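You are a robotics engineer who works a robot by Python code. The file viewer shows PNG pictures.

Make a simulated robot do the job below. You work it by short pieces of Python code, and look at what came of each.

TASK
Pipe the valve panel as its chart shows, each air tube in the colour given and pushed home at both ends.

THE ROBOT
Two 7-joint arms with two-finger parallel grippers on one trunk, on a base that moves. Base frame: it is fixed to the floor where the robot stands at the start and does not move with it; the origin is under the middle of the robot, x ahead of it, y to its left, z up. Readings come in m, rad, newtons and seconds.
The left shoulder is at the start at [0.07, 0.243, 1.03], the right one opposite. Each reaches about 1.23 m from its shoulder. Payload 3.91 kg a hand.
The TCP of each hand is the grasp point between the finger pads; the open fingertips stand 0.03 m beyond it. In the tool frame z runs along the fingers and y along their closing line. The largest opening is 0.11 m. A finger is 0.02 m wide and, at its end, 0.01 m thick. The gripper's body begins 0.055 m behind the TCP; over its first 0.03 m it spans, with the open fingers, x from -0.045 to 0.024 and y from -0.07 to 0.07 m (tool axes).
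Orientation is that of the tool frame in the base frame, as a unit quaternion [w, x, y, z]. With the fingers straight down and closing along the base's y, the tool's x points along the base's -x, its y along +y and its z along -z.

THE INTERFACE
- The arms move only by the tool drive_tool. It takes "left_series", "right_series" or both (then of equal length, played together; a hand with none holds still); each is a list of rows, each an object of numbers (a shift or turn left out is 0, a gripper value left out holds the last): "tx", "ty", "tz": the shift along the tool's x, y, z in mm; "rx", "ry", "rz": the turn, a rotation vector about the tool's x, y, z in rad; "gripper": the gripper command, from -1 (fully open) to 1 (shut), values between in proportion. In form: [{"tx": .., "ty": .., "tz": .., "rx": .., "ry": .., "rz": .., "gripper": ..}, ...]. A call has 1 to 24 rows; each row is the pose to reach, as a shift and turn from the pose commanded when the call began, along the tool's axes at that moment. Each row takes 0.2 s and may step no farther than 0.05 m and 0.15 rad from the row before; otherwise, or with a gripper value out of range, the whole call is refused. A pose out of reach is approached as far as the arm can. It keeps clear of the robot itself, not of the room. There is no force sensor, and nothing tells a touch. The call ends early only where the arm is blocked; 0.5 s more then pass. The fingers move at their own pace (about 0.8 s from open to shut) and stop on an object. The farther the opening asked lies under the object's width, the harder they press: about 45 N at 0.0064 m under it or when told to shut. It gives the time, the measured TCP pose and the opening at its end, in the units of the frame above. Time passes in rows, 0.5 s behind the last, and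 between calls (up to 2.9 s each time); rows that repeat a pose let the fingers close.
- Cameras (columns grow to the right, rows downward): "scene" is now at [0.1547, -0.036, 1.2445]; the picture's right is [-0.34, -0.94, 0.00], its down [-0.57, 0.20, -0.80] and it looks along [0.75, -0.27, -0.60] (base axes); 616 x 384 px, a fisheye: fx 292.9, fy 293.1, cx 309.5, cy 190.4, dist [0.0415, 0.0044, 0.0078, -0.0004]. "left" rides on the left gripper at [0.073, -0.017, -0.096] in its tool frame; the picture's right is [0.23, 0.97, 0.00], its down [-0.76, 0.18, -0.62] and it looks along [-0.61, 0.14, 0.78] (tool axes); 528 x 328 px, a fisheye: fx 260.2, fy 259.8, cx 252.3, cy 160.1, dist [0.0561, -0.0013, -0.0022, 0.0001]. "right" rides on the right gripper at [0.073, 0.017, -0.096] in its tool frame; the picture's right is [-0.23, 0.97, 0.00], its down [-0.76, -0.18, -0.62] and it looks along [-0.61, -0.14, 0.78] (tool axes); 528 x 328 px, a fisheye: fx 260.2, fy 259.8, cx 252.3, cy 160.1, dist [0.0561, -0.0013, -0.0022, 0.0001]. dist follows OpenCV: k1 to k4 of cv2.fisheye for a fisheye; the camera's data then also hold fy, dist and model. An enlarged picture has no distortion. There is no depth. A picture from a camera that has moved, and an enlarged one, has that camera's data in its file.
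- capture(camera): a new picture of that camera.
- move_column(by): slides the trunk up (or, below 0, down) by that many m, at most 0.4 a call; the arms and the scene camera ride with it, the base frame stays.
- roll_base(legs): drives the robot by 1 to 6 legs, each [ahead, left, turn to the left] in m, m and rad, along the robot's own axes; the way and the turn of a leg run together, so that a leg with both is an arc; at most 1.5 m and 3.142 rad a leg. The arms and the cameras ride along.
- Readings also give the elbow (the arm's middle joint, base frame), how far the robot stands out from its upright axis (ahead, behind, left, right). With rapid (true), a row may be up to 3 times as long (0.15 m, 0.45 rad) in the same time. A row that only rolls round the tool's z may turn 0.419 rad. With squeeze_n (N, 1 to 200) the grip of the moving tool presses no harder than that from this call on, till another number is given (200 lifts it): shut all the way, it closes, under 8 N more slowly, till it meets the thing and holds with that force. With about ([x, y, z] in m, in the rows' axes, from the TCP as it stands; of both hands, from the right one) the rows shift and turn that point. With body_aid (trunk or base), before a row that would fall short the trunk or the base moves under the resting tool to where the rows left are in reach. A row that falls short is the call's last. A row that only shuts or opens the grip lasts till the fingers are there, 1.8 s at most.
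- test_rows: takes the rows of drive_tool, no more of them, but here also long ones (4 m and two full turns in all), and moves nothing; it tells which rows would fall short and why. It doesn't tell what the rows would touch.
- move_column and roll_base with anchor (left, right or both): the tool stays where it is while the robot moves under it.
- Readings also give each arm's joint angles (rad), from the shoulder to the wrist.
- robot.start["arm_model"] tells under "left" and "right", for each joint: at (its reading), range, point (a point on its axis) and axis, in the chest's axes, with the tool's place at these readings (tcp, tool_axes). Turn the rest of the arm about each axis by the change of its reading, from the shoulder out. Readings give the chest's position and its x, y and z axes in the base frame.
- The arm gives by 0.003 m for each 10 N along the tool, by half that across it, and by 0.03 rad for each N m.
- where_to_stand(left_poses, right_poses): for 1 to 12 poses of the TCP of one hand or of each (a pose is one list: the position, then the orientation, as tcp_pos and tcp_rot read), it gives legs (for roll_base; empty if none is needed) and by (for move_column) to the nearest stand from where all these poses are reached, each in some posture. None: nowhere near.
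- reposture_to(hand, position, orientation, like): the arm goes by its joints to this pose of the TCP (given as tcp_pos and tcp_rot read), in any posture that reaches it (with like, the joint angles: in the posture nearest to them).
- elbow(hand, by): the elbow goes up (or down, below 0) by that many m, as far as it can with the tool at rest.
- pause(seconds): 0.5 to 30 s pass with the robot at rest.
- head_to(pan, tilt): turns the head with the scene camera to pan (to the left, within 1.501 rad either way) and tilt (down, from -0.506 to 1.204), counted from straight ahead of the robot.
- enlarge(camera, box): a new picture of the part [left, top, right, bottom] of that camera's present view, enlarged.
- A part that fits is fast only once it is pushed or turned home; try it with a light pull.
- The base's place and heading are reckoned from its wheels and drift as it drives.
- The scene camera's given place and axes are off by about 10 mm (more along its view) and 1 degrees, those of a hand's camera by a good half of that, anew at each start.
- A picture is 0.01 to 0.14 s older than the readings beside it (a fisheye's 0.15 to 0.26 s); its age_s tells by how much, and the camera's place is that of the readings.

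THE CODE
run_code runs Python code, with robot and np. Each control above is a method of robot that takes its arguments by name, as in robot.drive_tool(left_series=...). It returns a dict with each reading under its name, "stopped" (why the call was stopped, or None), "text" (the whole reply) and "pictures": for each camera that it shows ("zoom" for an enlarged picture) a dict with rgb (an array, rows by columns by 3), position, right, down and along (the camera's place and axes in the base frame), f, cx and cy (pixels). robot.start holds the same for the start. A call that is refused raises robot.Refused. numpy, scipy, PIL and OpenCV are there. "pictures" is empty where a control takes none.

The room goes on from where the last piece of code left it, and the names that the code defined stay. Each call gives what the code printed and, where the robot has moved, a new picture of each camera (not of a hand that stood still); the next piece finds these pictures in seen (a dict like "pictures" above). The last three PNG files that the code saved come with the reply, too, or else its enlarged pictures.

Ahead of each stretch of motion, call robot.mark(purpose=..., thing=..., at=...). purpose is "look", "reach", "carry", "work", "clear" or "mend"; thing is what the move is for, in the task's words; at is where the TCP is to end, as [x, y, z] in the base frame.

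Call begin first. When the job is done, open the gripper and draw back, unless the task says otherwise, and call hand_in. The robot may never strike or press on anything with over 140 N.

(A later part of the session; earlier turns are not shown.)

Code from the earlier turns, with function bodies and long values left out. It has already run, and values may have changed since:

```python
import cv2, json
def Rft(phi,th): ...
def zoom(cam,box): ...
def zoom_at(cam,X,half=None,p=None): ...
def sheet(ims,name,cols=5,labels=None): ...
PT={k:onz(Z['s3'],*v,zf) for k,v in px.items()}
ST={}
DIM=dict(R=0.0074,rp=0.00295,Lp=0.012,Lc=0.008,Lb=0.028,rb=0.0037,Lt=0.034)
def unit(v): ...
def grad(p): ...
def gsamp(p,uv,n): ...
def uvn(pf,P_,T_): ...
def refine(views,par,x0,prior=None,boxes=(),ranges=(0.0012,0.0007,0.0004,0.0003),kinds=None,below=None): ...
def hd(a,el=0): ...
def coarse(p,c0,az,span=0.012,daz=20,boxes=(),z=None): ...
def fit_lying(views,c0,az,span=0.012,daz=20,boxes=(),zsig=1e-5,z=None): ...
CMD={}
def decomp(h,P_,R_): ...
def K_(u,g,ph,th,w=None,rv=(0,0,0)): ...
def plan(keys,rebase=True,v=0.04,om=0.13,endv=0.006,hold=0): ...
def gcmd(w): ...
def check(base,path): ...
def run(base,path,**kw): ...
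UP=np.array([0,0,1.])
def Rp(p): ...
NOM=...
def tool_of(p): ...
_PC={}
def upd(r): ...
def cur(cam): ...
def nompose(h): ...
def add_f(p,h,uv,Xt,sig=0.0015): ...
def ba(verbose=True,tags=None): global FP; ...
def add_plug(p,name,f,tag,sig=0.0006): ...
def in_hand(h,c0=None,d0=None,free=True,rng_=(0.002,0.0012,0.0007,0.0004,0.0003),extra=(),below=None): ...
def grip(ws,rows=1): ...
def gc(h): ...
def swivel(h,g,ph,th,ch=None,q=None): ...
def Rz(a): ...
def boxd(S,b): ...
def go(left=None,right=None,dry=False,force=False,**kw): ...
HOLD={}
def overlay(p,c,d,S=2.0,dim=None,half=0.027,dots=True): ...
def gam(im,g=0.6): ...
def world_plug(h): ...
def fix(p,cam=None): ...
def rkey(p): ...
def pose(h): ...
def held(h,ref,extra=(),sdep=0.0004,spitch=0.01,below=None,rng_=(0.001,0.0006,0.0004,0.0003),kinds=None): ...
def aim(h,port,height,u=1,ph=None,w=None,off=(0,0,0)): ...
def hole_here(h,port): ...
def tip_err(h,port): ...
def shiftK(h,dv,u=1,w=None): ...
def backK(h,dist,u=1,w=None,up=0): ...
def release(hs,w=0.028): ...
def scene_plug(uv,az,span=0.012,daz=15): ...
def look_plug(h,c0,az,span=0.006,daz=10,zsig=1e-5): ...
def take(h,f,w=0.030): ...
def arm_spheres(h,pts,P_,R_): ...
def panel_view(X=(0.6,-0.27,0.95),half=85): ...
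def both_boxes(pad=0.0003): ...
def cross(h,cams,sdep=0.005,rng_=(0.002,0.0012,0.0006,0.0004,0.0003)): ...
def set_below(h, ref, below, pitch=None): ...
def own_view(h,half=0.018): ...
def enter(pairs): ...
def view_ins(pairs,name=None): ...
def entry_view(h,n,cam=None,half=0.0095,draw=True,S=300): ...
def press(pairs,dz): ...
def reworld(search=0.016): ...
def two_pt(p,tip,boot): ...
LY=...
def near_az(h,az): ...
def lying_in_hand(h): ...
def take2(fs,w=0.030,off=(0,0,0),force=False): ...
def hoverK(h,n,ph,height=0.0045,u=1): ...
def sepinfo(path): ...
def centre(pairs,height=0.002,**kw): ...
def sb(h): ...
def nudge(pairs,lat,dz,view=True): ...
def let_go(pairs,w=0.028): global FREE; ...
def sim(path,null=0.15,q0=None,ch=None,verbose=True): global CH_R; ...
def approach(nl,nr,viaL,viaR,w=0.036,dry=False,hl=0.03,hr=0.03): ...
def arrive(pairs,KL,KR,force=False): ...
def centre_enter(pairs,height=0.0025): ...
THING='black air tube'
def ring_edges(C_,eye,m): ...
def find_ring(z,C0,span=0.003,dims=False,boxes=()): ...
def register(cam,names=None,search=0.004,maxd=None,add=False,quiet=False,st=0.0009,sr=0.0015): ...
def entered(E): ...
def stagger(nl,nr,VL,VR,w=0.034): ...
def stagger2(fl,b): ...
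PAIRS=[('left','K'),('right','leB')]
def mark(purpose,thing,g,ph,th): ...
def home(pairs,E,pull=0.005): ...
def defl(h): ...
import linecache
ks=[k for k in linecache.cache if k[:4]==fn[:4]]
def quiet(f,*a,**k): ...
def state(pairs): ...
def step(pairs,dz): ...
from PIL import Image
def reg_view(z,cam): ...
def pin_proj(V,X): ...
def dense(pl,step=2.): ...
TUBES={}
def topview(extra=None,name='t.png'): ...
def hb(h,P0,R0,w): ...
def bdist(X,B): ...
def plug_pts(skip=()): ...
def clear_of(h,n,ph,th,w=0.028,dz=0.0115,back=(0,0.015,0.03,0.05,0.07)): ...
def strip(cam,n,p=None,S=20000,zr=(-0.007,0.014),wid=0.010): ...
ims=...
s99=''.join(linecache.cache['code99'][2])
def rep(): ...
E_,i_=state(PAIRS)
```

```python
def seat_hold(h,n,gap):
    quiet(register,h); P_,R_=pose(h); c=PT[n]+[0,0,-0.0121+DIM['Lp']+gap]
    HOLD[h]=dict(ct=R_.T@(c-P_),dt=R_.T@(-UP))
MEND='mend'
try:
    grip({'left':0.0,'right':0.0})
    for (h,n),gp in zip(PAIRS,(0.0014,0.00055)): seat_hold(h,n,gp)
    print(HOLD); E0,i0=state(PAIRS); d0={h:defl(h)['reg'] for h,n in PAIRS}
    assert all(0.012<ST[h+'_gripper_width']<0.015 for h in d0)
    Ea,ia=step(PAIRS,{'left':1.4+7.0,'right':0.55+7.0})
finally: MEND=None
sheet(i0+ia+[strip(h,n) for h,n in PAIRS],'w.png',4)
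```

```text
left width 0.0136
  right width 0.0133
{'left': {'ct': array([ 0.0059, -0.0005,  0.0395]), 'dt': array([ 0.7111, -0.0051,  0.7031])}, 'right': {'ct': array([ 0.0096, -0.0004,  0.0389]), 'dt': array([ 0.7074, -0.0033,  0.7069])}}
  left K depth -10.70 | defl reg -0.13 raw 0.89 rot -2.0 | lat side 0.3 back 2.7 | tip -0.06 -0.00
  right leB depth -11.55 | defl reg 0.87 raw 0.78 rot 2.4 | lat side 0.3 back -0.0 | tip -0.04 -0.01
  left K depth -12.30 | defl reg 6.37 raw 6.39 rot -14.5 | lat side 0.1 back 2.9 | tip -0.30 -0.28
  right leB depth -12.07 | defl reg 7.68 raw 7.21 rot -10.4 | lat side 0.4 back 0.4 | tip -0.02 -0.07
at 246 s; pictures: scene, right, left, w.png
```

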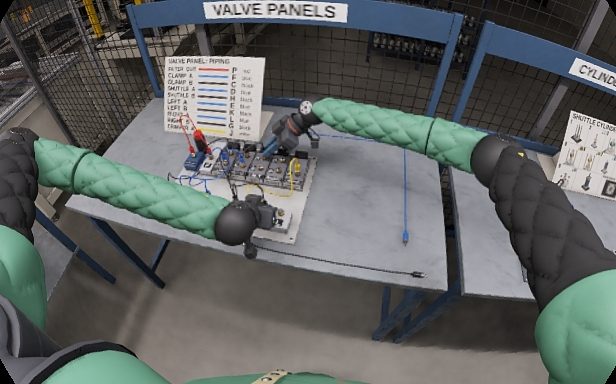

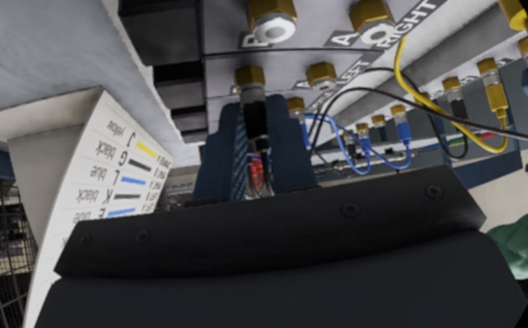

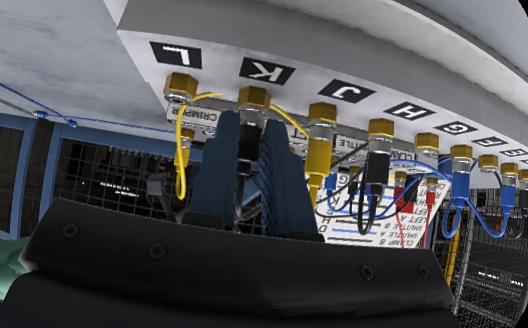

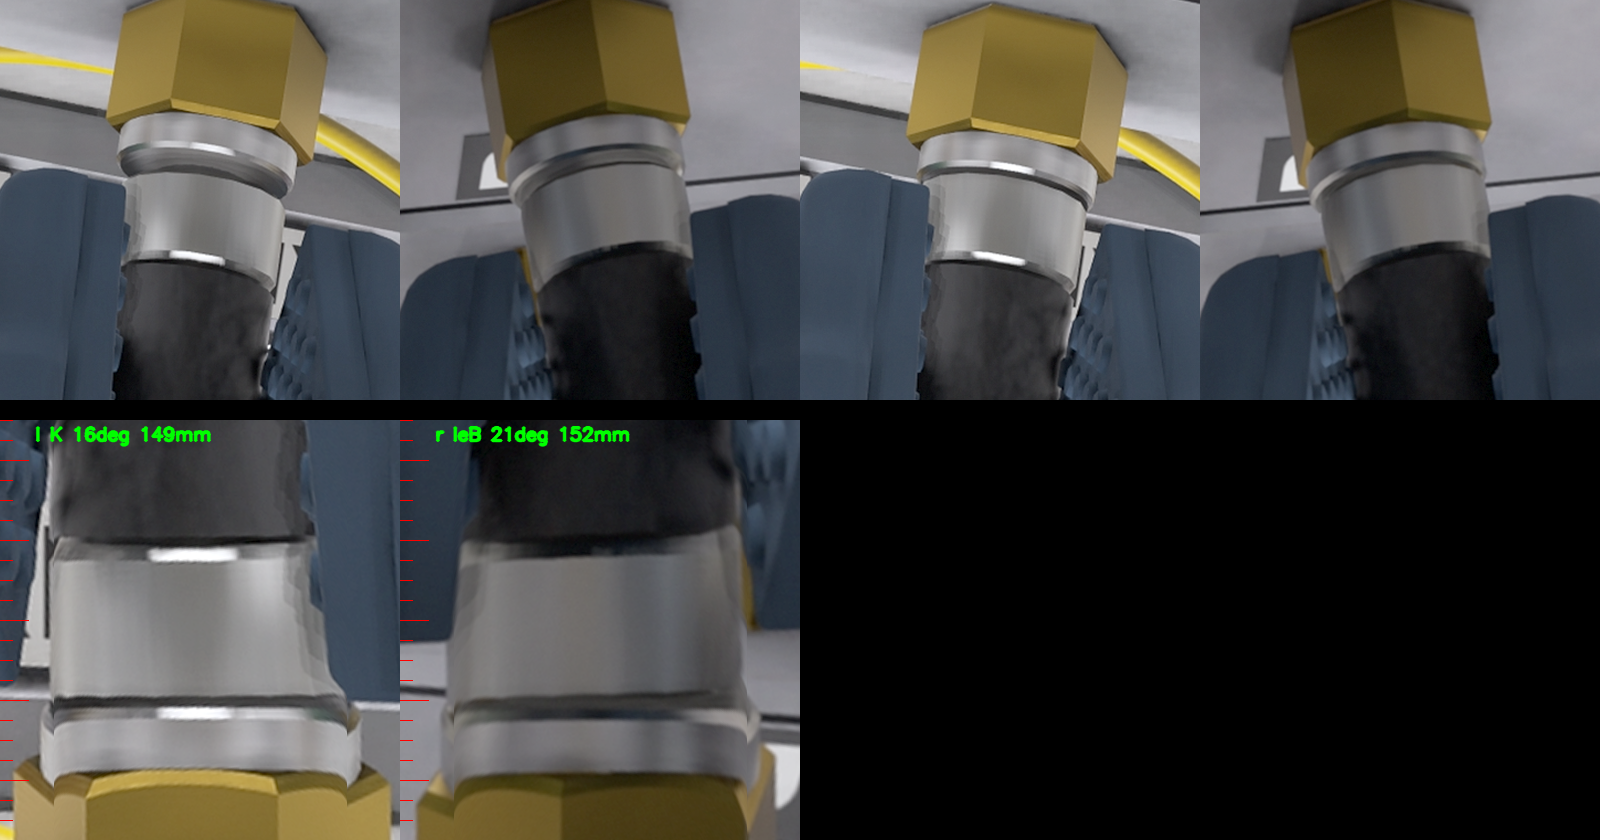

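```python
Eb,ib=step(PAIRS,{'left':-8.7,'right':-9.0}); s1=[strip(h,n) for h,n in PAIRS]
if all(Eb[h][2]-Ea[h][2]<0.0003 for h in Eb):
    let_go(PAIRS)
    for h,n in PAIRS: quiet(register,h)
    s1+=[strip(h,n) for h,n in PAIRS]
sheet(s1,'w.png',4)
```

```text
left K depth -12.33 | defl reg -1.74 raw -1.36 rot 11.6 | lat side 0.1 back 2.1 | tip -0.37 -0.03
  right leB depth -12.01 | defl reg -1.11 raw -1.23 rot -3.5 | lat side 0.0 back 0.2 | tip -0.13 0.08
  left width 0.0283
  right width 0.028
  sim 4 {'l margin': (0.062, 3)}
  left rows 4 err mm [0.5 0.6 0.3] mrad [-3. -5.  5.] w 0.0283 q [ 1.4   0.98 -2.07  2.47  0.15 -1.33  1.76]
  right rows 4 err mm [ 1.3 -0.6  0.8] mrad [ 1. -3.  1.] w 0.028 q [ 1.29  0.3  -1.59  1.36  1.96 -0.87 -1.  ]
at 249 s; pictures: scene, right, left, w.png
```

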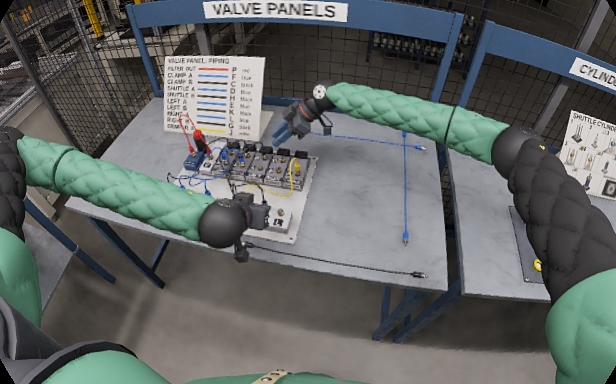

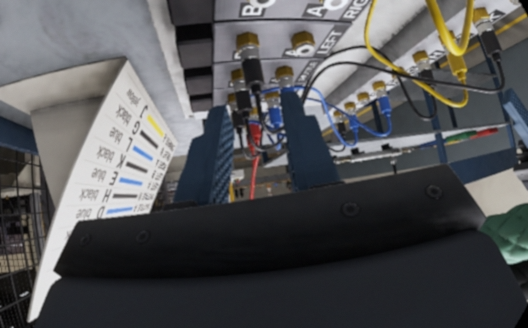

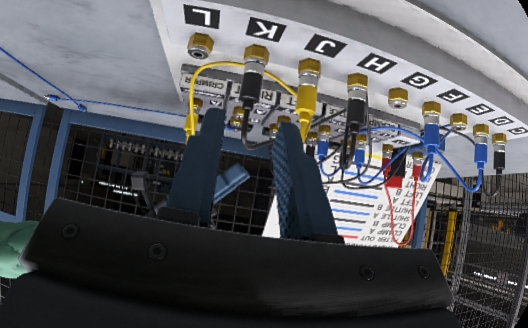

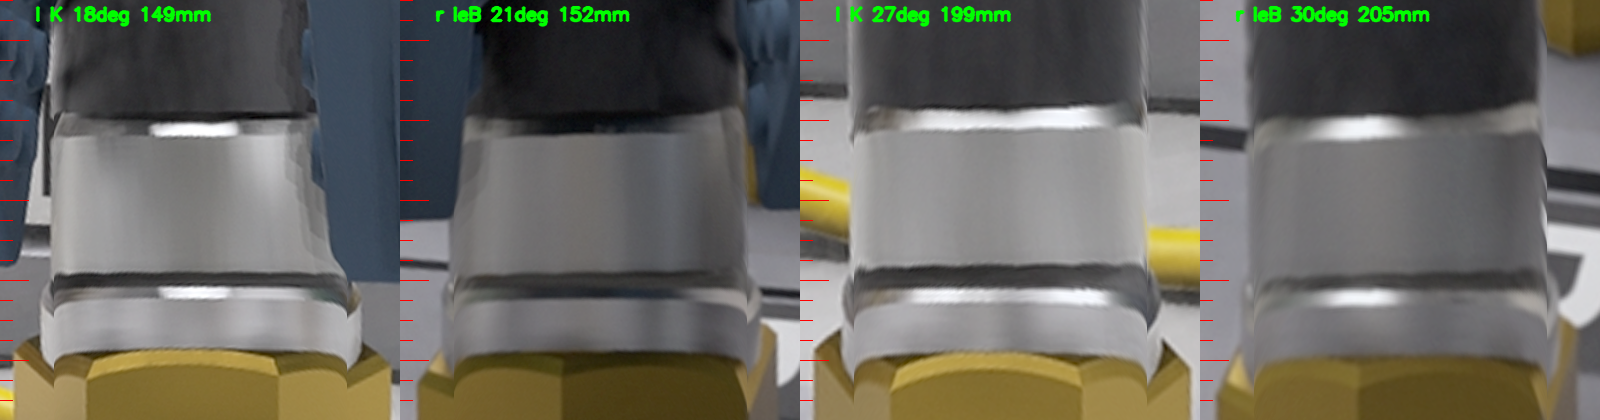

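```python
ims=[strip('right',n) for n in['K','J','H']]+[strip('left',n) for n in['K','J','crA']]
sheet(ims,'w.png',3)
print({k:(LY[k]['c'].round(4),round(LY[k]['az'],1)) for k in['back1L','back1R','blueRL','blueRR','blackFL']})
quiet(register,'scene')
zz=[zoom_at('scene',LY[k]['c'],half=26,p=cur('scene')) for k in['back1L','back1R','blueRL','blueRR','blackFL']]
sheet([gam(overlay(z,LY[k]['c'],LY[k]['d'],1.0,half=0.05),0.8) for z,k in zip(zz,['back1L','back1R','blueRL','blueRR','blackFL'])],'w1.png')
```

```text
{'back1L': (array([ 0.9068, -0.4314,  0.8565]), np.float64(84.5)), 'back1R': (array([ 0.867 , -0.9182,  0.8565]), np.float64(-97.2)), 'blueRL': (array([ 0.468 , -0.8098,  0.8565]), np.float64(174.8)), 'blueRR': (array([ 0.9566, -0.8561,  0.8565]), np.float64(-5.1)), 'blackFL': (array([ 0.4148, -0.3681,  0.8565]), np.float64(85.2))}
at 249 s; pictures: w.png, w1.png
```

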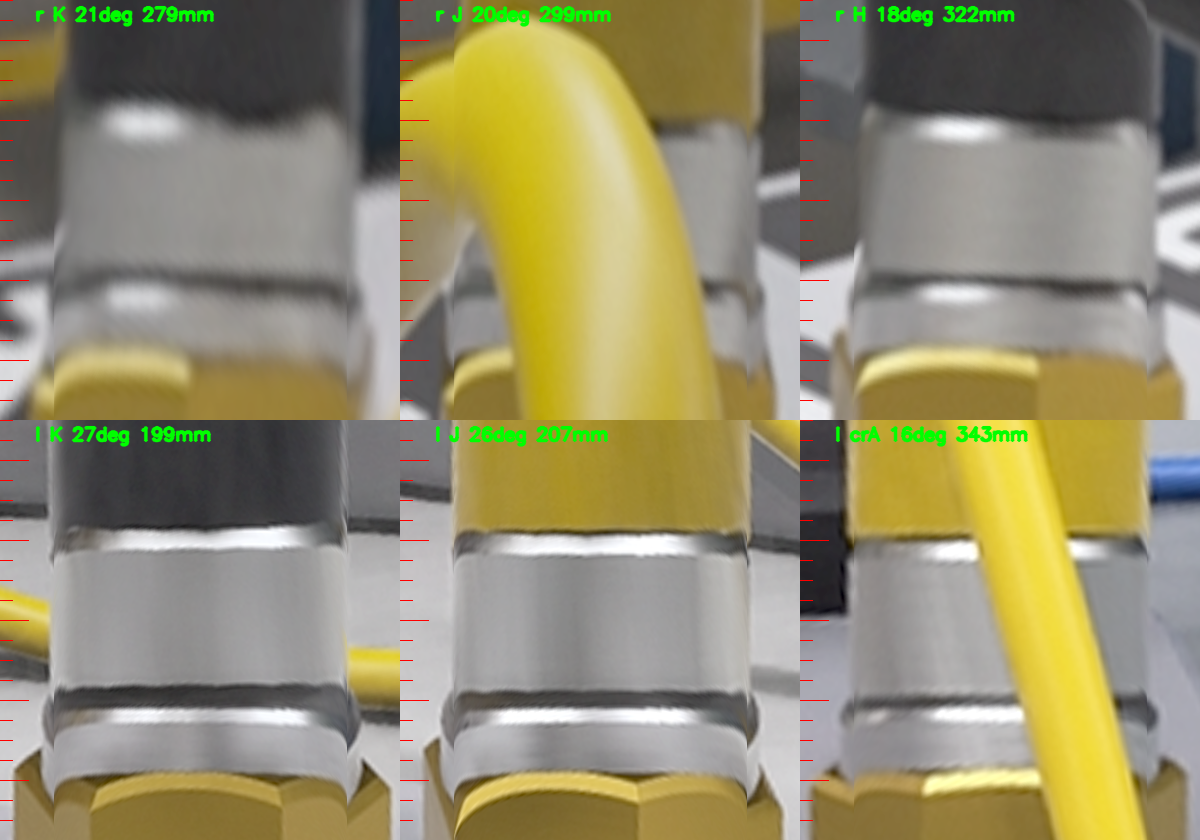

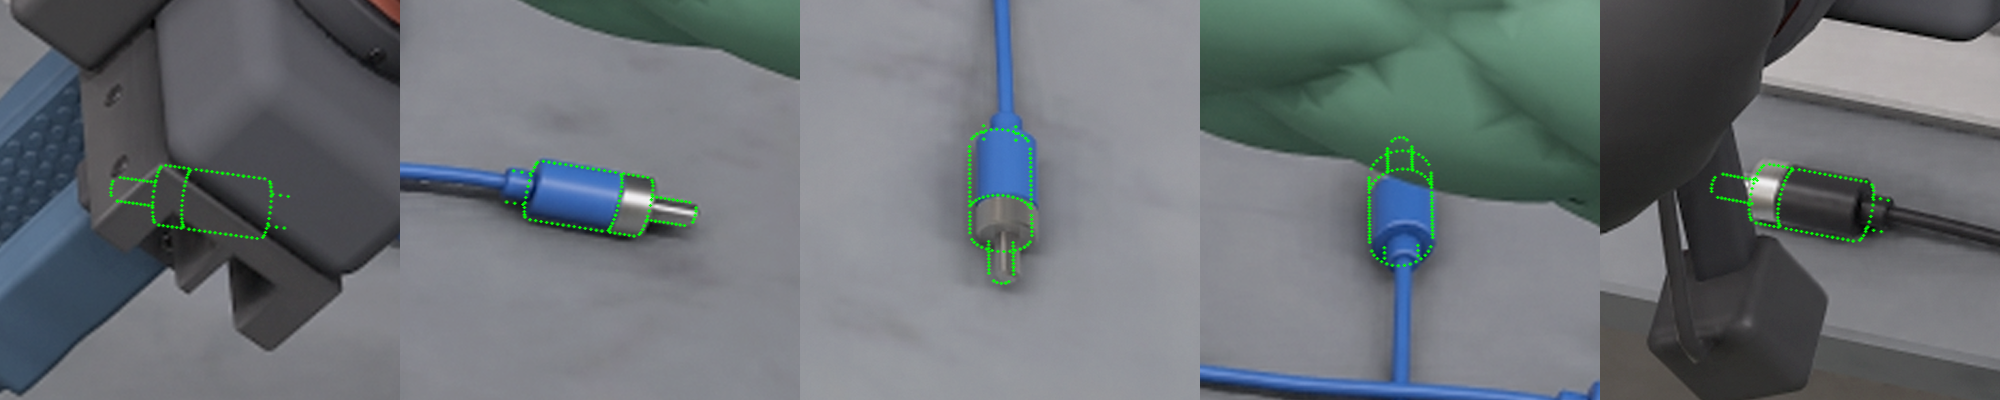

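```python
TUBES['yel']=dense([PT['crA']+[0,0,0.036],PT['crA']+[-0.004,0,0.055],PT['crA']+[-0.022,0,0.06],PT['crA']+[-0.045,0.003,0.035],PT['crA']+[-0.065,0.015,-0.01],[0.575,-0.43,0.875],[0.55,-0.385,0.92],PT['J']+[0.015,0,0.058],PT['J']+[0,0,0.04]],0.004)
def cl(h,n,phs,ths=(-45,),w=0.024,back=(0,0.015,0.03,0.05)):
    for th in ths: print(' ',n,th,[(ph,)+tuple(float(x) for x in clear_of(h,n,ph,th,w,0.0105,back)) for ph in phs])
cl('right','leA',(-55,-60,-65,-70,-75,-80,-85,-90)); cl('left','E',(165,170,174.6,180))
print(NOM)
VL=[K_(0.2,[0.50,-0.40,1.04],168,-26),K_(0.58,[0.74,-0.42,1.06],118,8,0.034)]; VR=[K_(0.15,[0.735,-0.46,1.01],-78,-40),K_(0.55,[0.82,-0.78,1.0],-88,0,0.034)]
approach('back1L','back1R',VL,VR,w=0.034,dry=True)
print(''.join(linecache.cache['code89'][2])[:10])
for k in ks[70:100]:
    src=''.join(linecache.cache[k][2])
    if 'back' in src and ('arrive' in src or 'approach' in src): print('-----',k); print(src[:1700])
```

```text
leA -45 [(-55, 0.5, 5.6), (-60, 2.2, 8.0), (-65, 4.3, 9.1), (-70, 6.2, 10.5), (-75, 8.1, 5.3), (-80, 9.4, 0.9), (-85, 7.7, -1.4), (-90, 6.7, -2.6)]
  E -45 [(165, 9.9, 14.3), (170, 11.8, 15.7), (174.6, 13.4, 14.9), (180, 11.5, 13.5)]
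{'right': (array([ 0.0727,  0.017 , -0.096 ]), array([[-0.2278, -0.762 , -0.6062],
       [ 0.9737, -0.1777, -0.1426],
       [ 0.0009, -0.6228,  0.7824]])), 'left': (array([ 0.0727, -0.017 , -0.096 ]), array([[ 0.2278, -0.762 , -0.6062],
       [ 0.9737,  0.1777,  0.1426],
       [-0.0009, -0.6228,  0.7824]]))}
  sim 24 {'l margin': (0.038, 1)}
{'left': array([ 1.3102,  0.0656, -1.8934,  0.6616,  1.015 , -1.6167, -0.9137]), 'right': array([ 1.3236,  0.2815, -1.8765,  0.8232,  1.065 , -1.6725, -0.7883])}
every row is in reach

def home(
at 249 s; pictures: scene
```

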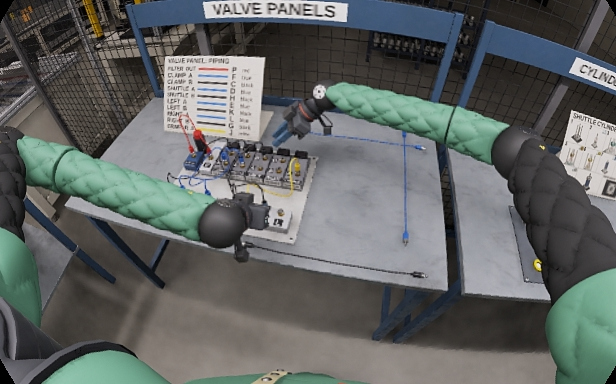

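```python
def tubecheck(KL,KR,skip=(),**kw):
    keys={h:k for h,k in[('left',KL),('right',KR)] if k}; b_,p_=plan(keys,**{**dict(v=0.01,om=0.04),**kw}); X,r=plug_pts(skip); T=np.vstack(list(TUBES.values())); o={}
    for h in p_:
        a=[];b=[]
        for P_,R_,w in p_[h]:
            B=hb(h,P_,R_,max(w,0.013)); a.append((bdist(X,B)-r).min()); b.append((bdist(T,B)-0.002).min())
        o[h]=dict(plugs=(round(float(min(a))*1e3,1),round(int(np.argmin(a))/len(a),2)),tubes=(round(float(min(b))*1e3,1),round(int(np.argmin(b))/len(b),2)))
    print('  clear mm',o); return o
a_,b_=LY['back1L'],LY['back1R']
o_=tubecheck(VL+[K_(0.87,a_['g']+[0,0,0.07],a_['az'],43),K_(1,a_['g']+[0,0,0.03],a_['az'],45)],VR+[K_(0.87,b_['g']+[0,0,0.07],b_['az'],43),K_(1,b_['g']+[0,0,0.03],b_['az'],45)])
THING='blue air tube'
if all(v['plugs'][0]>8 and v['tubes'][0]>0 for v in o_.values()):
    fs=approach('back1L','back1R',VL,VR,w=0.034)
```

```text
clear mm {'left': {'plugs': (41.5, 0.0), 'tubes': (42.2, 0.0)}, 'right': {'plugs': (42.6, 0.0), 'tubes': (37.2, 0.0)}}
  sim 24 {'l margin': (0.038, 1)}
{'left': array([ 1.3102,  0.0656, -1.8934,  0.6616,  1.015 , -1.6167, -0.9137]), 'right': array([ 1.3236,  0.2815, -1.8765,  0.8232,  1.065 , -1.6725, -0.7883])}
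  sim 24 {'l margin': (0.038, 1)}
  left rows 24 err mm [ 0.5 -1.1 -0.7] mrad [9. 1. 1.] w 0.0336 q [ 1.46  0.08 -2.15  0.8   1.27 -1.57 -0.82]
  right rows 24 err mm [ 0.7  2.1 -1. ] mrad [ 1.  3. -3.] w 0.0339 q [ 1.49  0.27 -2.16  0.94  1.33 -1.61 -0.7 ]
left no marks
right no marks
  left sees plug [ 0.9099 -0.4306  0.8565] 82.8 med 0.59 [82]
  right sees plug [ 0.8676 -0.9183  0.8565] -99.8 med 0.54 [84]
at 254 s; pictures: scene, right, left, w.png
```

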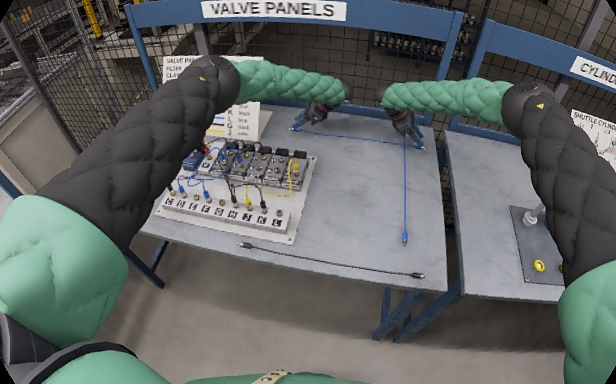

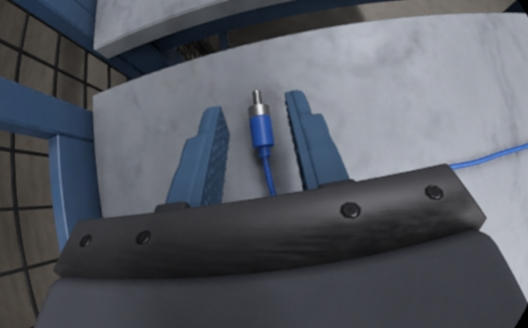

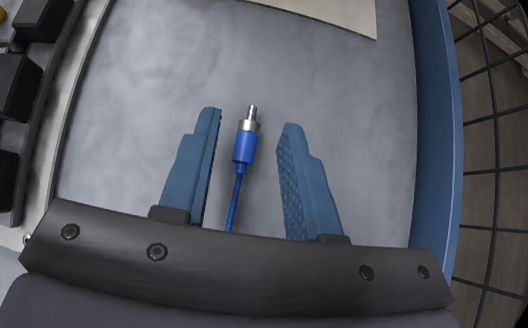

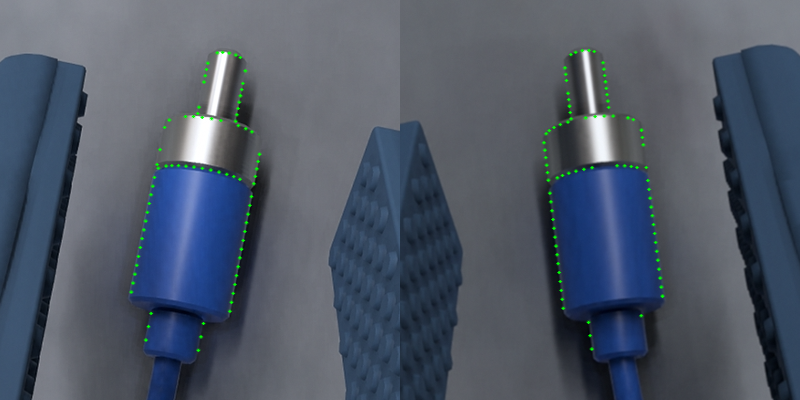

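```python
quiet(register,'scene'); zF=zoom('scene',[420-26,274-26,420+26,274+26]); Image.fromarray(gam(zF['rgb'],0.7)).save('w2.png')
ims=take2(fs,force=True); sheet(ims,'w0.png',4)
HOLD['right']=set_below('right',HOLD['right'],-0.8); HOLD['left']=set_below('left',HOLD['left'],0.0)
gl,gr=gc('left'),gc('right'); pl,pr=decomp('left',*CMD['left'])[1],decomp('right',*CMD['right'])[1]
PAIRS=[('left','E'),('right','leA')]
eL=hoverK('left','E',174.6,0.010); eR=hoverK('right','leA',-73,0.010)
KL=[K_(0.1,gl+[0,0,0.03],pl,42),K_(0.42,[0.76,-0.41,1.07],115,5),K_(0.75,[0.545,-0.22,1.07],168,-28),K_(0.9,eL['g']+[0,0,0.04],174,-44),eL]
KR=[K_(0.1,gr+[0.001,0.012,0.03],pr,40),K_(0.42,[0.81,-0.71,1.07],-88,0),K_(0.75,[0.695,-0.40,1.08],-75,-33),K_(0.9,eR['g']+[0.002,-0.005,0.04],-73,-44),eR]
b_,p_=plan(dict(left=KL,right=KR),v=0.035,om=0.12); sepinfo(p_); sim(p_); tubecheck(KL,KR); print(check(b_,p_))
```

```text
sim 5 {}
  left rows 5 err mm [-0.3 -0.   1.4] mrad [2. 1. 1.] w 0.0304 q [ 1.42  0.07 -2.15  0.76  1.25 -1.53 -0.84]
  right rows 5 err mm [ 0.1 -2.6  1. ] mrad [-4. -2.  2.] w 0.0303 q [ 1.44  0.24 -2.15  0.85  1.33 -1.6  -0.7 ]
  left lying: along/side/below [-0.63  0.31 -0.41] below by size -2.23 by plane 0.68 med 0.60
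  right lying: along/side/below [-1.45  0.83 -0.41] below by size -3.39 by plane 0.30 med 0.65
  left width 0.0134
  right width 0.0133
left held: c [ 8.08 -0.03 37.5 ] below -0.41 pitch 44.9 yaw 0.0 med 0.44 [38]
right held: c [ 7.67  0.13 37.09] below -0.41 pitch 44.8 yaw 0.0 med 0.84 [46]
  sep [0.46 0.42 0.36 0.3  0.26 0.25 0.24 0.22 0.21]
  sim 26 {}
  clear mm {'left': {'plugs': (20.3, 0.99), 'tubes': (18.7, 0.98)}, 'right': {'plugs': (18.1, 0.99), 'tubes': (17.5, 0.98)}}
(True, 'every row is in reach')
at 256 s; pictures: scene, right, left, w2.png, w0.png
```

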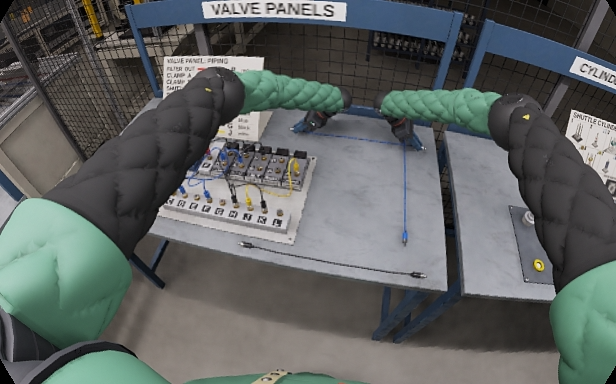

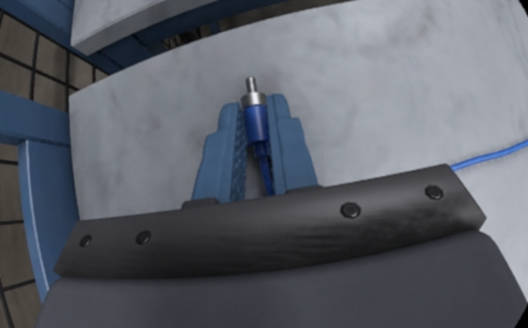

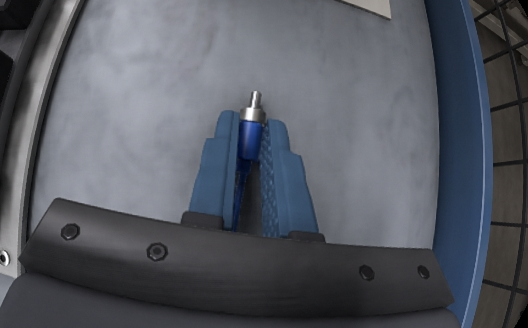

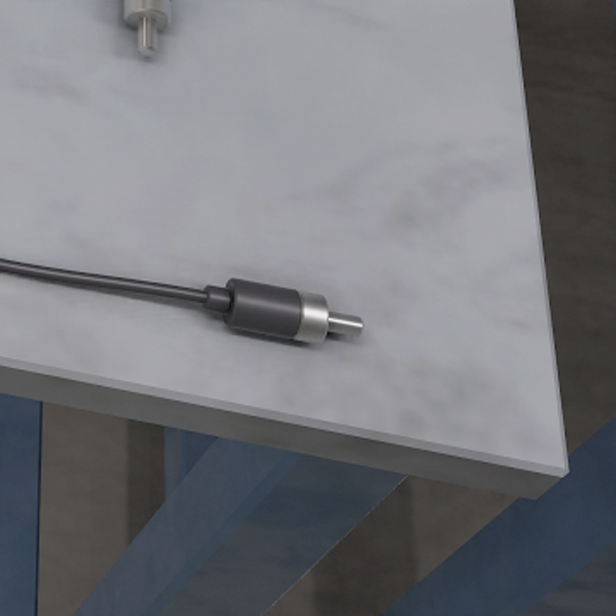

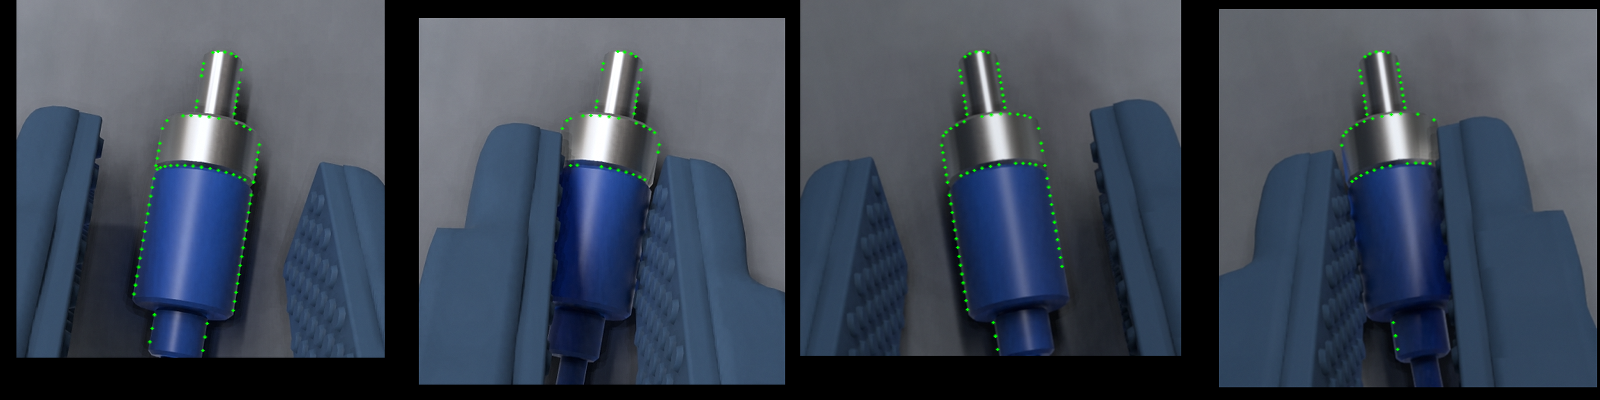

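```python
LY['blackFR']=two_pt(zF,(363,326),(205,297)); print(LY['blackFR'])
arrive(PAIRS,KL,KR,force=True)
fa,i1=cross('left',['right']); fb,i2=cross('right',['left','scene'])
sheet(i1+i2,'w.png',5); sheet([panel_view((0.62,-0.30,0.95),60)],'w1.png')
```

```text
{'c': array([ 0.3698, -0.855 ,  0.8565]), 'd': array([-0.0844, -0.9964,  0.    ]), 'az': np.float64(-94.84146008936135), 'g': array([ 0.3708, -0.844 ,  0.8565]), 'L': np.float64(0.047382280043969015)}
  sep [0.46 0.42 0.36 0.3  0.26 0.25 0.24 0.22 0.21]
  sim 28 {}
  left rows 28 err mm [ 0.8  3.5 -3.9] mrad [-4.  2. -8.] w 0.0134 q [ 1.23  1.4  -1.87  2.26  0.2  -0.79  1.43]
  right rows 28 err mm [-0.   1.1  2.2] mrad [ 7. -7. -1.] w 0.0133 q [ 1.17  0.26 -1.51  1.39  1.83 -0.92 -0.99]
 reg scene ['E', 'G', 'L', 'leA', 'riA', 'riB'] [-0.3  0.  -0.2 -0.2 -0.3  0.4] sd [0.57 0.66 0.64] res 1.4
 reg left ['E', 'F', 'D', 'G', 'C', 'H'] [-1.3  2.   1.2 -0.9 -0.   0.6] sd [0.17 0.23 0.26] res 0.6
 reg right ['leB', 'shA', 'J', 'H'] [-1.1  0.6  0.5 -0.   0.8  0. ] sd [0.32 0.31 0.3 ] res 0.4
  left E tip-hole: side 5.06 back 1.09 up 7.26
  right leA tip-hole: side 0.13 back -2.21 up 12.87
left held: c [ 8.08 -0.02 38.39] below 0.22 pitch 44.8 yaw 0.0 med 0.42 [44, 56]
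right held: c [ 8.04  0.11 37.35] below -0.49 pitch 44.4 yaw 0.0 med 0.54 [47, 56, 18]
at 264 s; pictures: scene, right, left, w.png, w1.png
```

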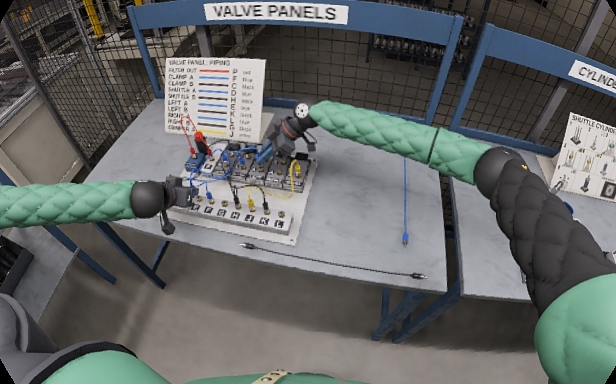

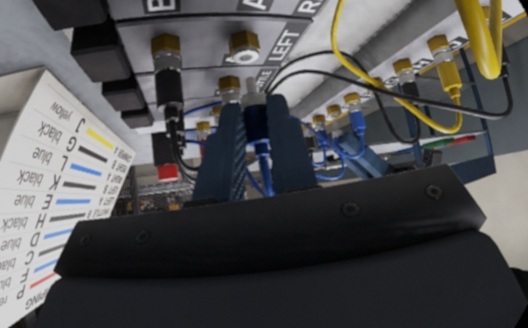

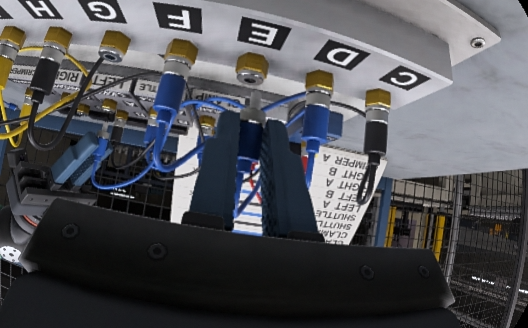

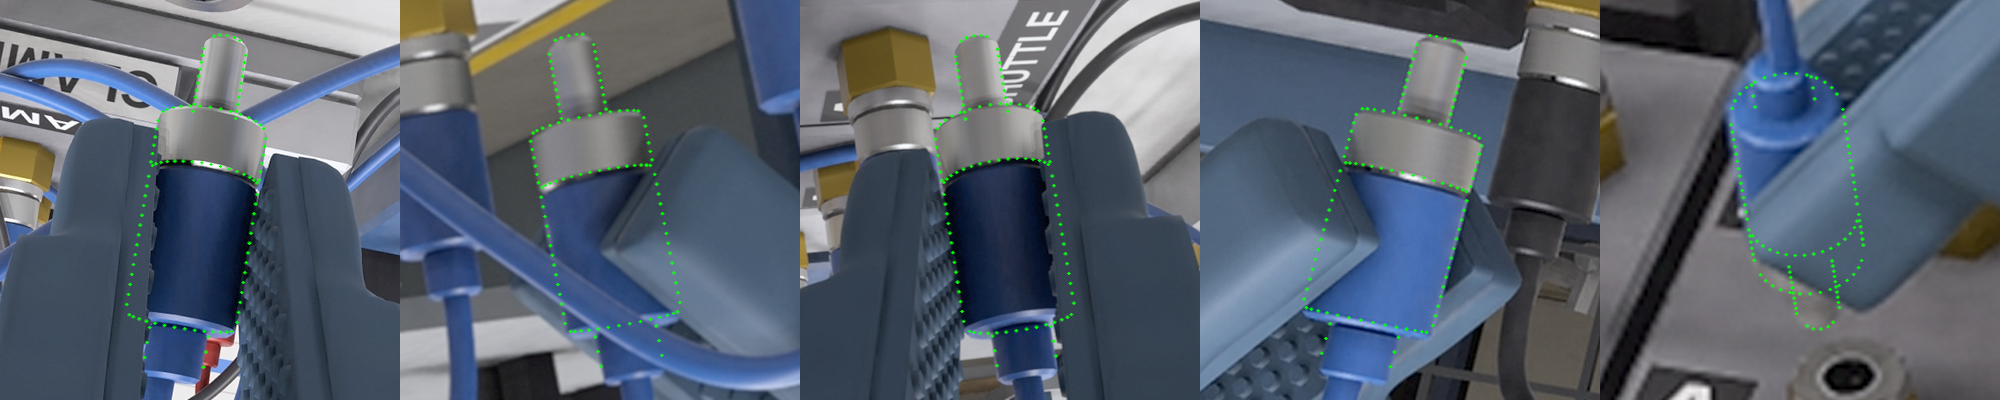

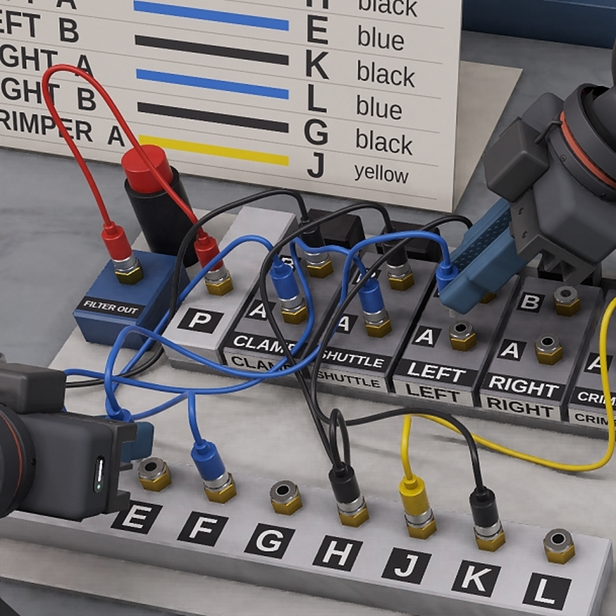

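```python
def home(pairs,E,press_mm=5.4,pull_mm=9.4):
    E1,i1=step(pairs,{h:12.0+E[h][2]*1e3+press_mm for h,n in pairs}); s_=[strip(h,n) for h,n in pairs]
    if any(e[2]>-0.0113 for e in E1.values()):
        sheet(s_,'w.png',4); raise RuntimeError('not flush')
    E2,i2=step(pairs,{h:-pull_mm for h,n in pairs}); sheet(s_+[strip(h,n) for h,n in pairs],'w.png',4)
    print('moved under pull, mm',{h:round(float(E2[h][2]-E1[h][2])*1000,2) for h,n in pairs}); return E1,E2
HOLD['left']=set_below('left',fa,0.2); HOLD['right']=set_below('right',fb,-0.55)
E=centre_enter(PAIRS)
if entered(E):
    sheet([entry_view(h,n,S=200) for h,n in PAIRS],'w0.png'); state(PAIRS); E1,E2=home(PAIRS,E)
```

```text
sim 5 {}
  left rows 5 err mm [ 0.2 -1.  -1.1] mrad [ 2. -1. -0.] w 0.0134 q [ 1.22  1.39 -1.87  2.26  0.18 -0.81  1.44]
  right rows 5 err mm [ 1.9 -1.9 -2.4] mrad [-2.  2.  2.] w 0.0133 q [ 1.16  0.26 -1.5   1.38  1.84 -0.92 -1.01]
  left E tip-hole: side -1.61 back -0.18 up 2.13
  right leA tip-hole: side 0.39 back 0.48 up 1.44
  sim 6 {}
  left rows 6 err mm [ 1.1 -2.   1.2] mrad [ 6. -6.  6.] w 0.0134 q [ 1.21  1.38 -1.87  2.26  0.15 -0.82  1.46]
  right rows 6 err mm [ 1.2 -0.4  1. ] mrad [3. 4. 1.] w 0.0133 q [ 1.15  0.26 -1.5   1.37  1.84 -0.92 -1.02]
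  left E tip-hole: side -0.25 back -0.10 up -2.28
  right leA tip-hole: side 0.09 back -0.37 up -3.18
  left E depth -2.28 | defl reg 2.23 raw 1.21 rot -5.6 | lat side -1.5 back 0.1 | tip -0.25 -0.10
  right leA depth -3.18 | defl reg 0.65 raw 1.04 rot -4.2 | lat side 0.2 back 0.1 | tip 0.09 -0.37
  left E depth -12.12 | defl reg 7.21 raw 7.88 rot -19.4 | lat side -1.4 back 0.4 | tip -0.18 -0.35
  right leA depth -12.03 | defl reg 5.89 raw 6.26 rot -11.5 | lat side 0.2 back 0.8 | tip 0.03 0.01
  left E depth -12.17 | defl reg -1.74 raw -0.11 rot 3.1 | lat side -1.4 back -0.4 | tip -0.18 -0.15
  right leA depth -12.05 | defl reg -3.31 raw -2.90 rot 0.8 | lat side -0.1 back 0.4 | tip -0.02 0.09
moved under pull, mm {'left': -0.05, 'right': -0.02}
at 270 s; pictures: scene, right, left, w0.png, w.png
```

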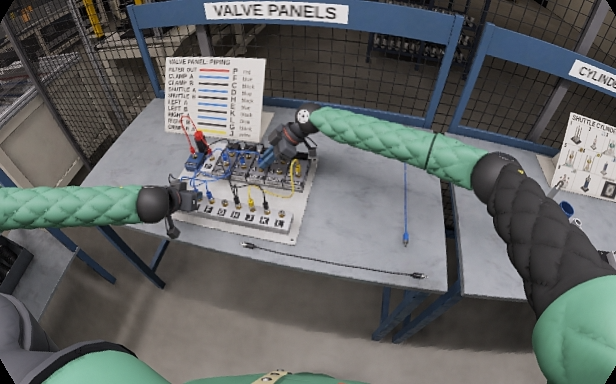

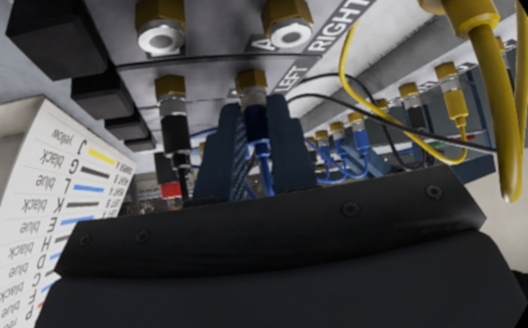

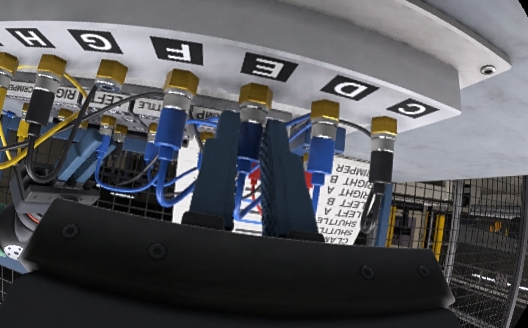

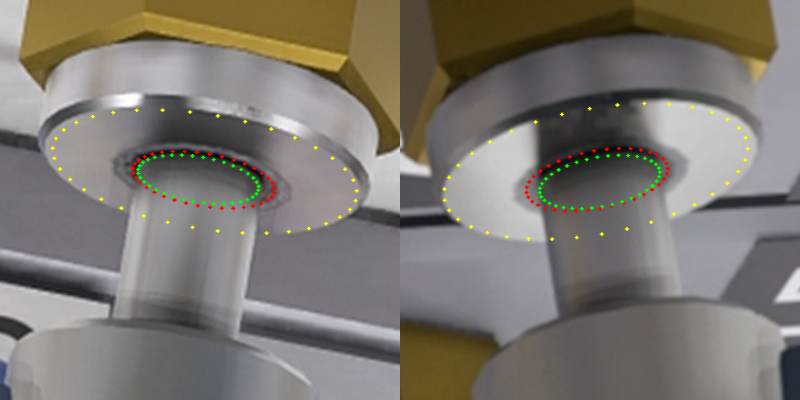

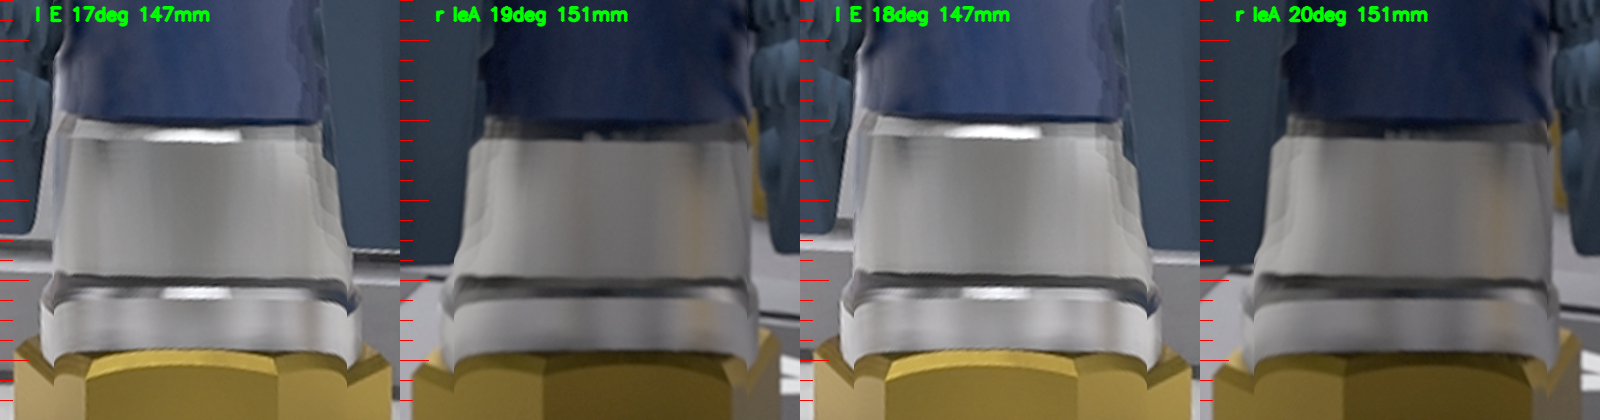

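```python
def sstep(pairs,dz,hold=5):
    k={h:[shiftK(h,[0,0,-dz[h]/1000])] for h,n in pairs}; h=pairs[-1][0]
    mark('work',THING,k[h][-1]['g'],k[h][-1]['ph'],k[h][-1]['th'])
    quiet(go,**k,rebase=False,v=0.004,endv=0.002,hold=hold)
    return state(pairs)
Es=E2
for i in range(4):
    act=[(h,n) for h,n in PAIRS if Es[h][2]-E1[h][2]<0.0004]
    if not act: break
    print('step',i); En,_=sstep(act,{h:-1.0 for h,n in act}); Es={**Es,**En}
sheet([strip(h,n) for h,n in PAIRS],'w.png')
```

```text
step 0
  left E depth -12.11 | defl reg -2.65 raw -1.08 rot 4.7 | lat side -1.5 back -0.5 | tip -0.18 -0.18
  right leA depth -11.92 | defl reg -4.08 raw -4.93 rot 4.1 | lat side 0.2 back 0.1 | tip 0.05 0.01
step 1
  left E depth -12.09 | defl reg -3.61 raw -1.88 rot 5.5 | lat side -1.4 back -0.6 | tip -0.11 -0.27
  right leA depth -11.10 | defl reg -4.24 raw -5.44 rot 5.1 | lat side 0.2 back 0.2 | tip 0.06 0.09
step 2
  left E depth -10.97 | defl reg -3.41 raw -3.23 rot 10.0 | lat side -1.4 back -0.8 | tip -0.16 -0.25
at 274 s; pictures: scene, w.png
```

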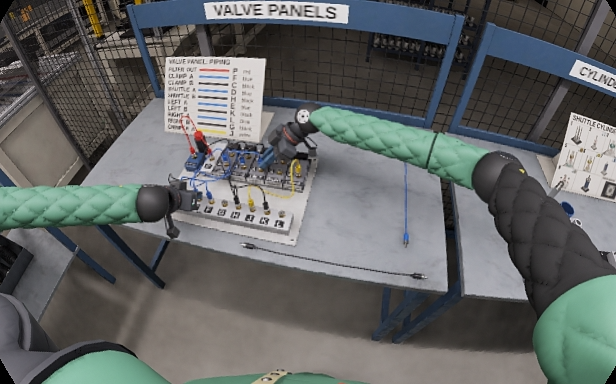

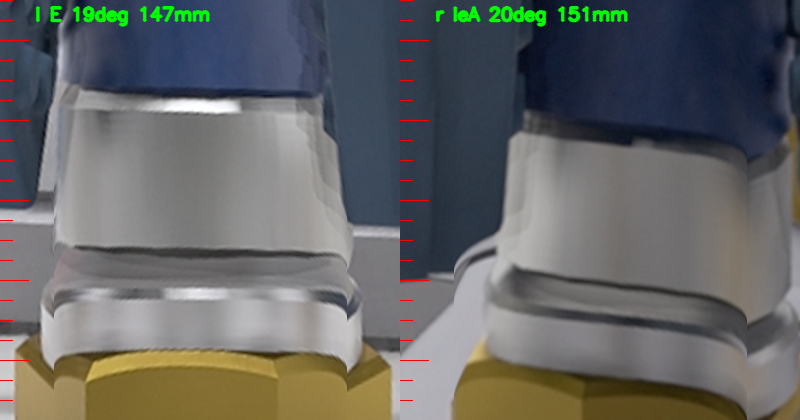

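```python
MEND='mend'
try:
    state(PAIRS)
    for d_ in(-1.5,-1.5,-3,-10):
        print('step',d_); En,_=sstep(PAIRS,{h:d_ for h,n in PAIRS})
finally: MEND=None
sheet([strip(h,n) for h,n in PAIRS],'w.png')
```

```text
left E depth -10.97 | defl reg -3.40 raw -3.23 rot 10.0 | lat side -1.4 back -0.8 | tip -0.16 -0.25
  right leA depth -11.12 | defl reg -4.26 raw -5.41 rot 4.9 | lat side 0.2 back 0.1 | tip 0.07 0.08
step -1.5
  left E depth -9.32 | defl reg -3.25 raw -3.25 rot 10.1 | lat side -1.4 back -0.8 | tip -0.16 -0.25
  right leA depth -10.41 | defl reg -5.05 raw -4.13 rot 4.3 | lat side 0.2 back 0.2 | tip 0.08 0.14
step -1.5
  left E depth -4.66 | defl reg -0.32 raw -0.32 rot -0.8 | lat side -1.6 back -0.3 | tip -0.24 -0.20
  right leA depth -4.72 | defl reg -1.06 raw -1.20 rot -5.0 | lat side 0.4 back 0.7 | tip 0.20 0.21
step -3
  left E depth -1.27 | defl reg 0.13 raw 1.34 rot 1.9 | lat side -1.6 back -0.6 | tip -0.29 -0.37
  right leA depth -1.33 | defl reg -0.59 raw 0.25 rot 1.0 | lat side 0.3 back 1.1 | tip 0.25 0.80
step -10
  left E depth 7.88 | defl reg -0.81 raw -1.06 rot -2.0 | lat side -2.4 back -1.2 | tip -1.24 -1.21
  right leA depth 8.71 | defl reg -0.52 raw -0.68 rot 0.5 | lat side -0.5 back 1.2 | tip -0.57 0.92
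at 280 s; pictures: scene, right, left, w.png
```

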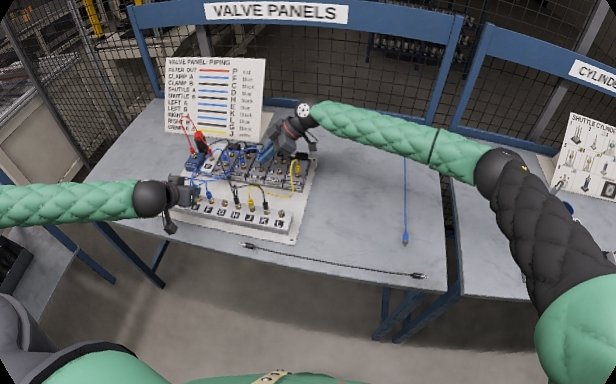

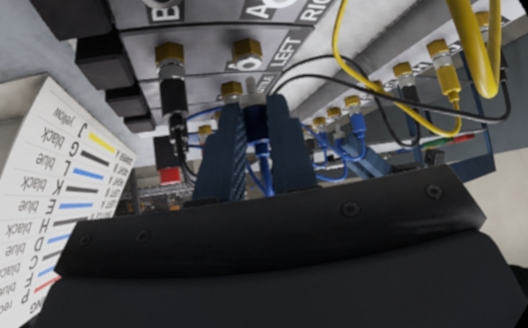

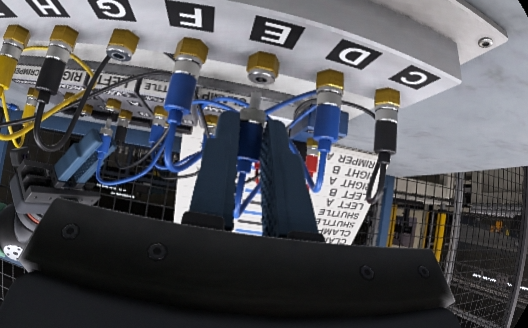

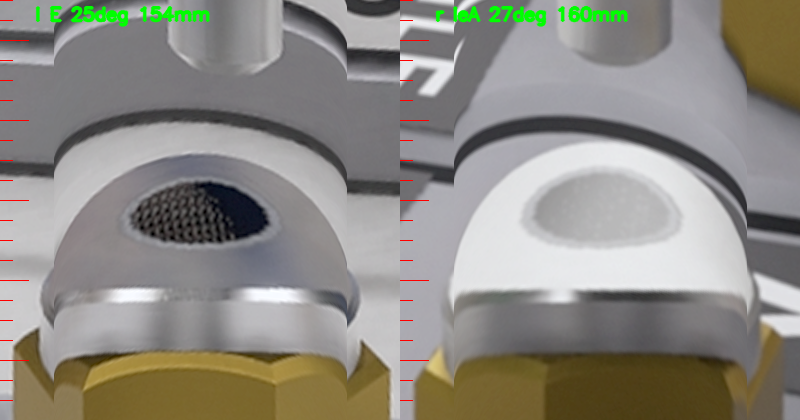

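```python
MEND='mend'
try:
    E=centre_enter(PAIRS)
    if entered(E):
        sheet([entry_view(h,n,S=200) for h,n in PAIRS],'w0.png'); state(PAIRS)
        E1,i1=step(PAIRS,{h:12.0+E[h][2]*1e3+5.6 for h,n in PAIRS}); sheet([strip(h,n) for h,n in PAIRS],'w.png')
finally: MEND=None
```

```text
sim 4 {}
  left rows 4 err mm [-0.3  1.3  1. ] mrad [ 3. -1. -0.] w 0.0134 q [ 1.21  1.39 -1.85  2.27  0.18 -0.81  1.43]
  right rows 4 err mm [ 1.3 -0.3  0.5] mrad [-3.  1.  1.] w 0.0133 q [ 1.17  0.26 -1.51  1.38  1.84 -0.92 -1.01]
  left E tip-hole: side -0.04 back 0.18 up 4.57
 reg right ['J', 'H'] [-1.5 -1.2  0.4  0.1  0.3  0.8] sd [1.03 0.83 0.54] res 0.3
  right leA tip-hole: side 0.79 back 1.37 up 3.33
  sim 7 {'r panel fittings': (0.034, 5)}
  left rows 7 err mm [1.3 0.5 2.5] mrad [  1. -10.  -1.] w 0.0134 q [ 1.19  1.39 -1.85  2.26  0.15 -0.8   1.46]
  right rows 7 err mm [ 1.  -1.8  2. ] mrad [3. 2. 0.] w 0.0133 q [ 1.16  0.26 -1.51  1.37  1.84 -0.92 -1.02]
  left E tip-hole: side -0.04 back -0.18 up -3.09
  right leA tip-hole: side 0.33 back -0.44 up -4.03
  left E depth -3.09 | defl reg 3.75 raw 2.49 rot -10.0 | lat side -0.1 back 0.4 | tip -0.04 -0.17
  right leA depth -4.04 | defl reg 1.69 raw 1.99 rot -3.5 | lat side 0.7 back 0.6 | tip 0.32 -0.46
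  left E depth -12.17 | defl reg 8.90 raw 7.84 rot -22.6 | lat side -0.2 back 0.7 | tip -0.09 -0.45
  right leA depth -12.00 | defl reg 7.25 raw 5.99 rot -8.3 | lat side 0.5 back 1.1 | tip 0.05 -0.03
at 284 s; pictures: scene, right, left, w0.png, w.png
```

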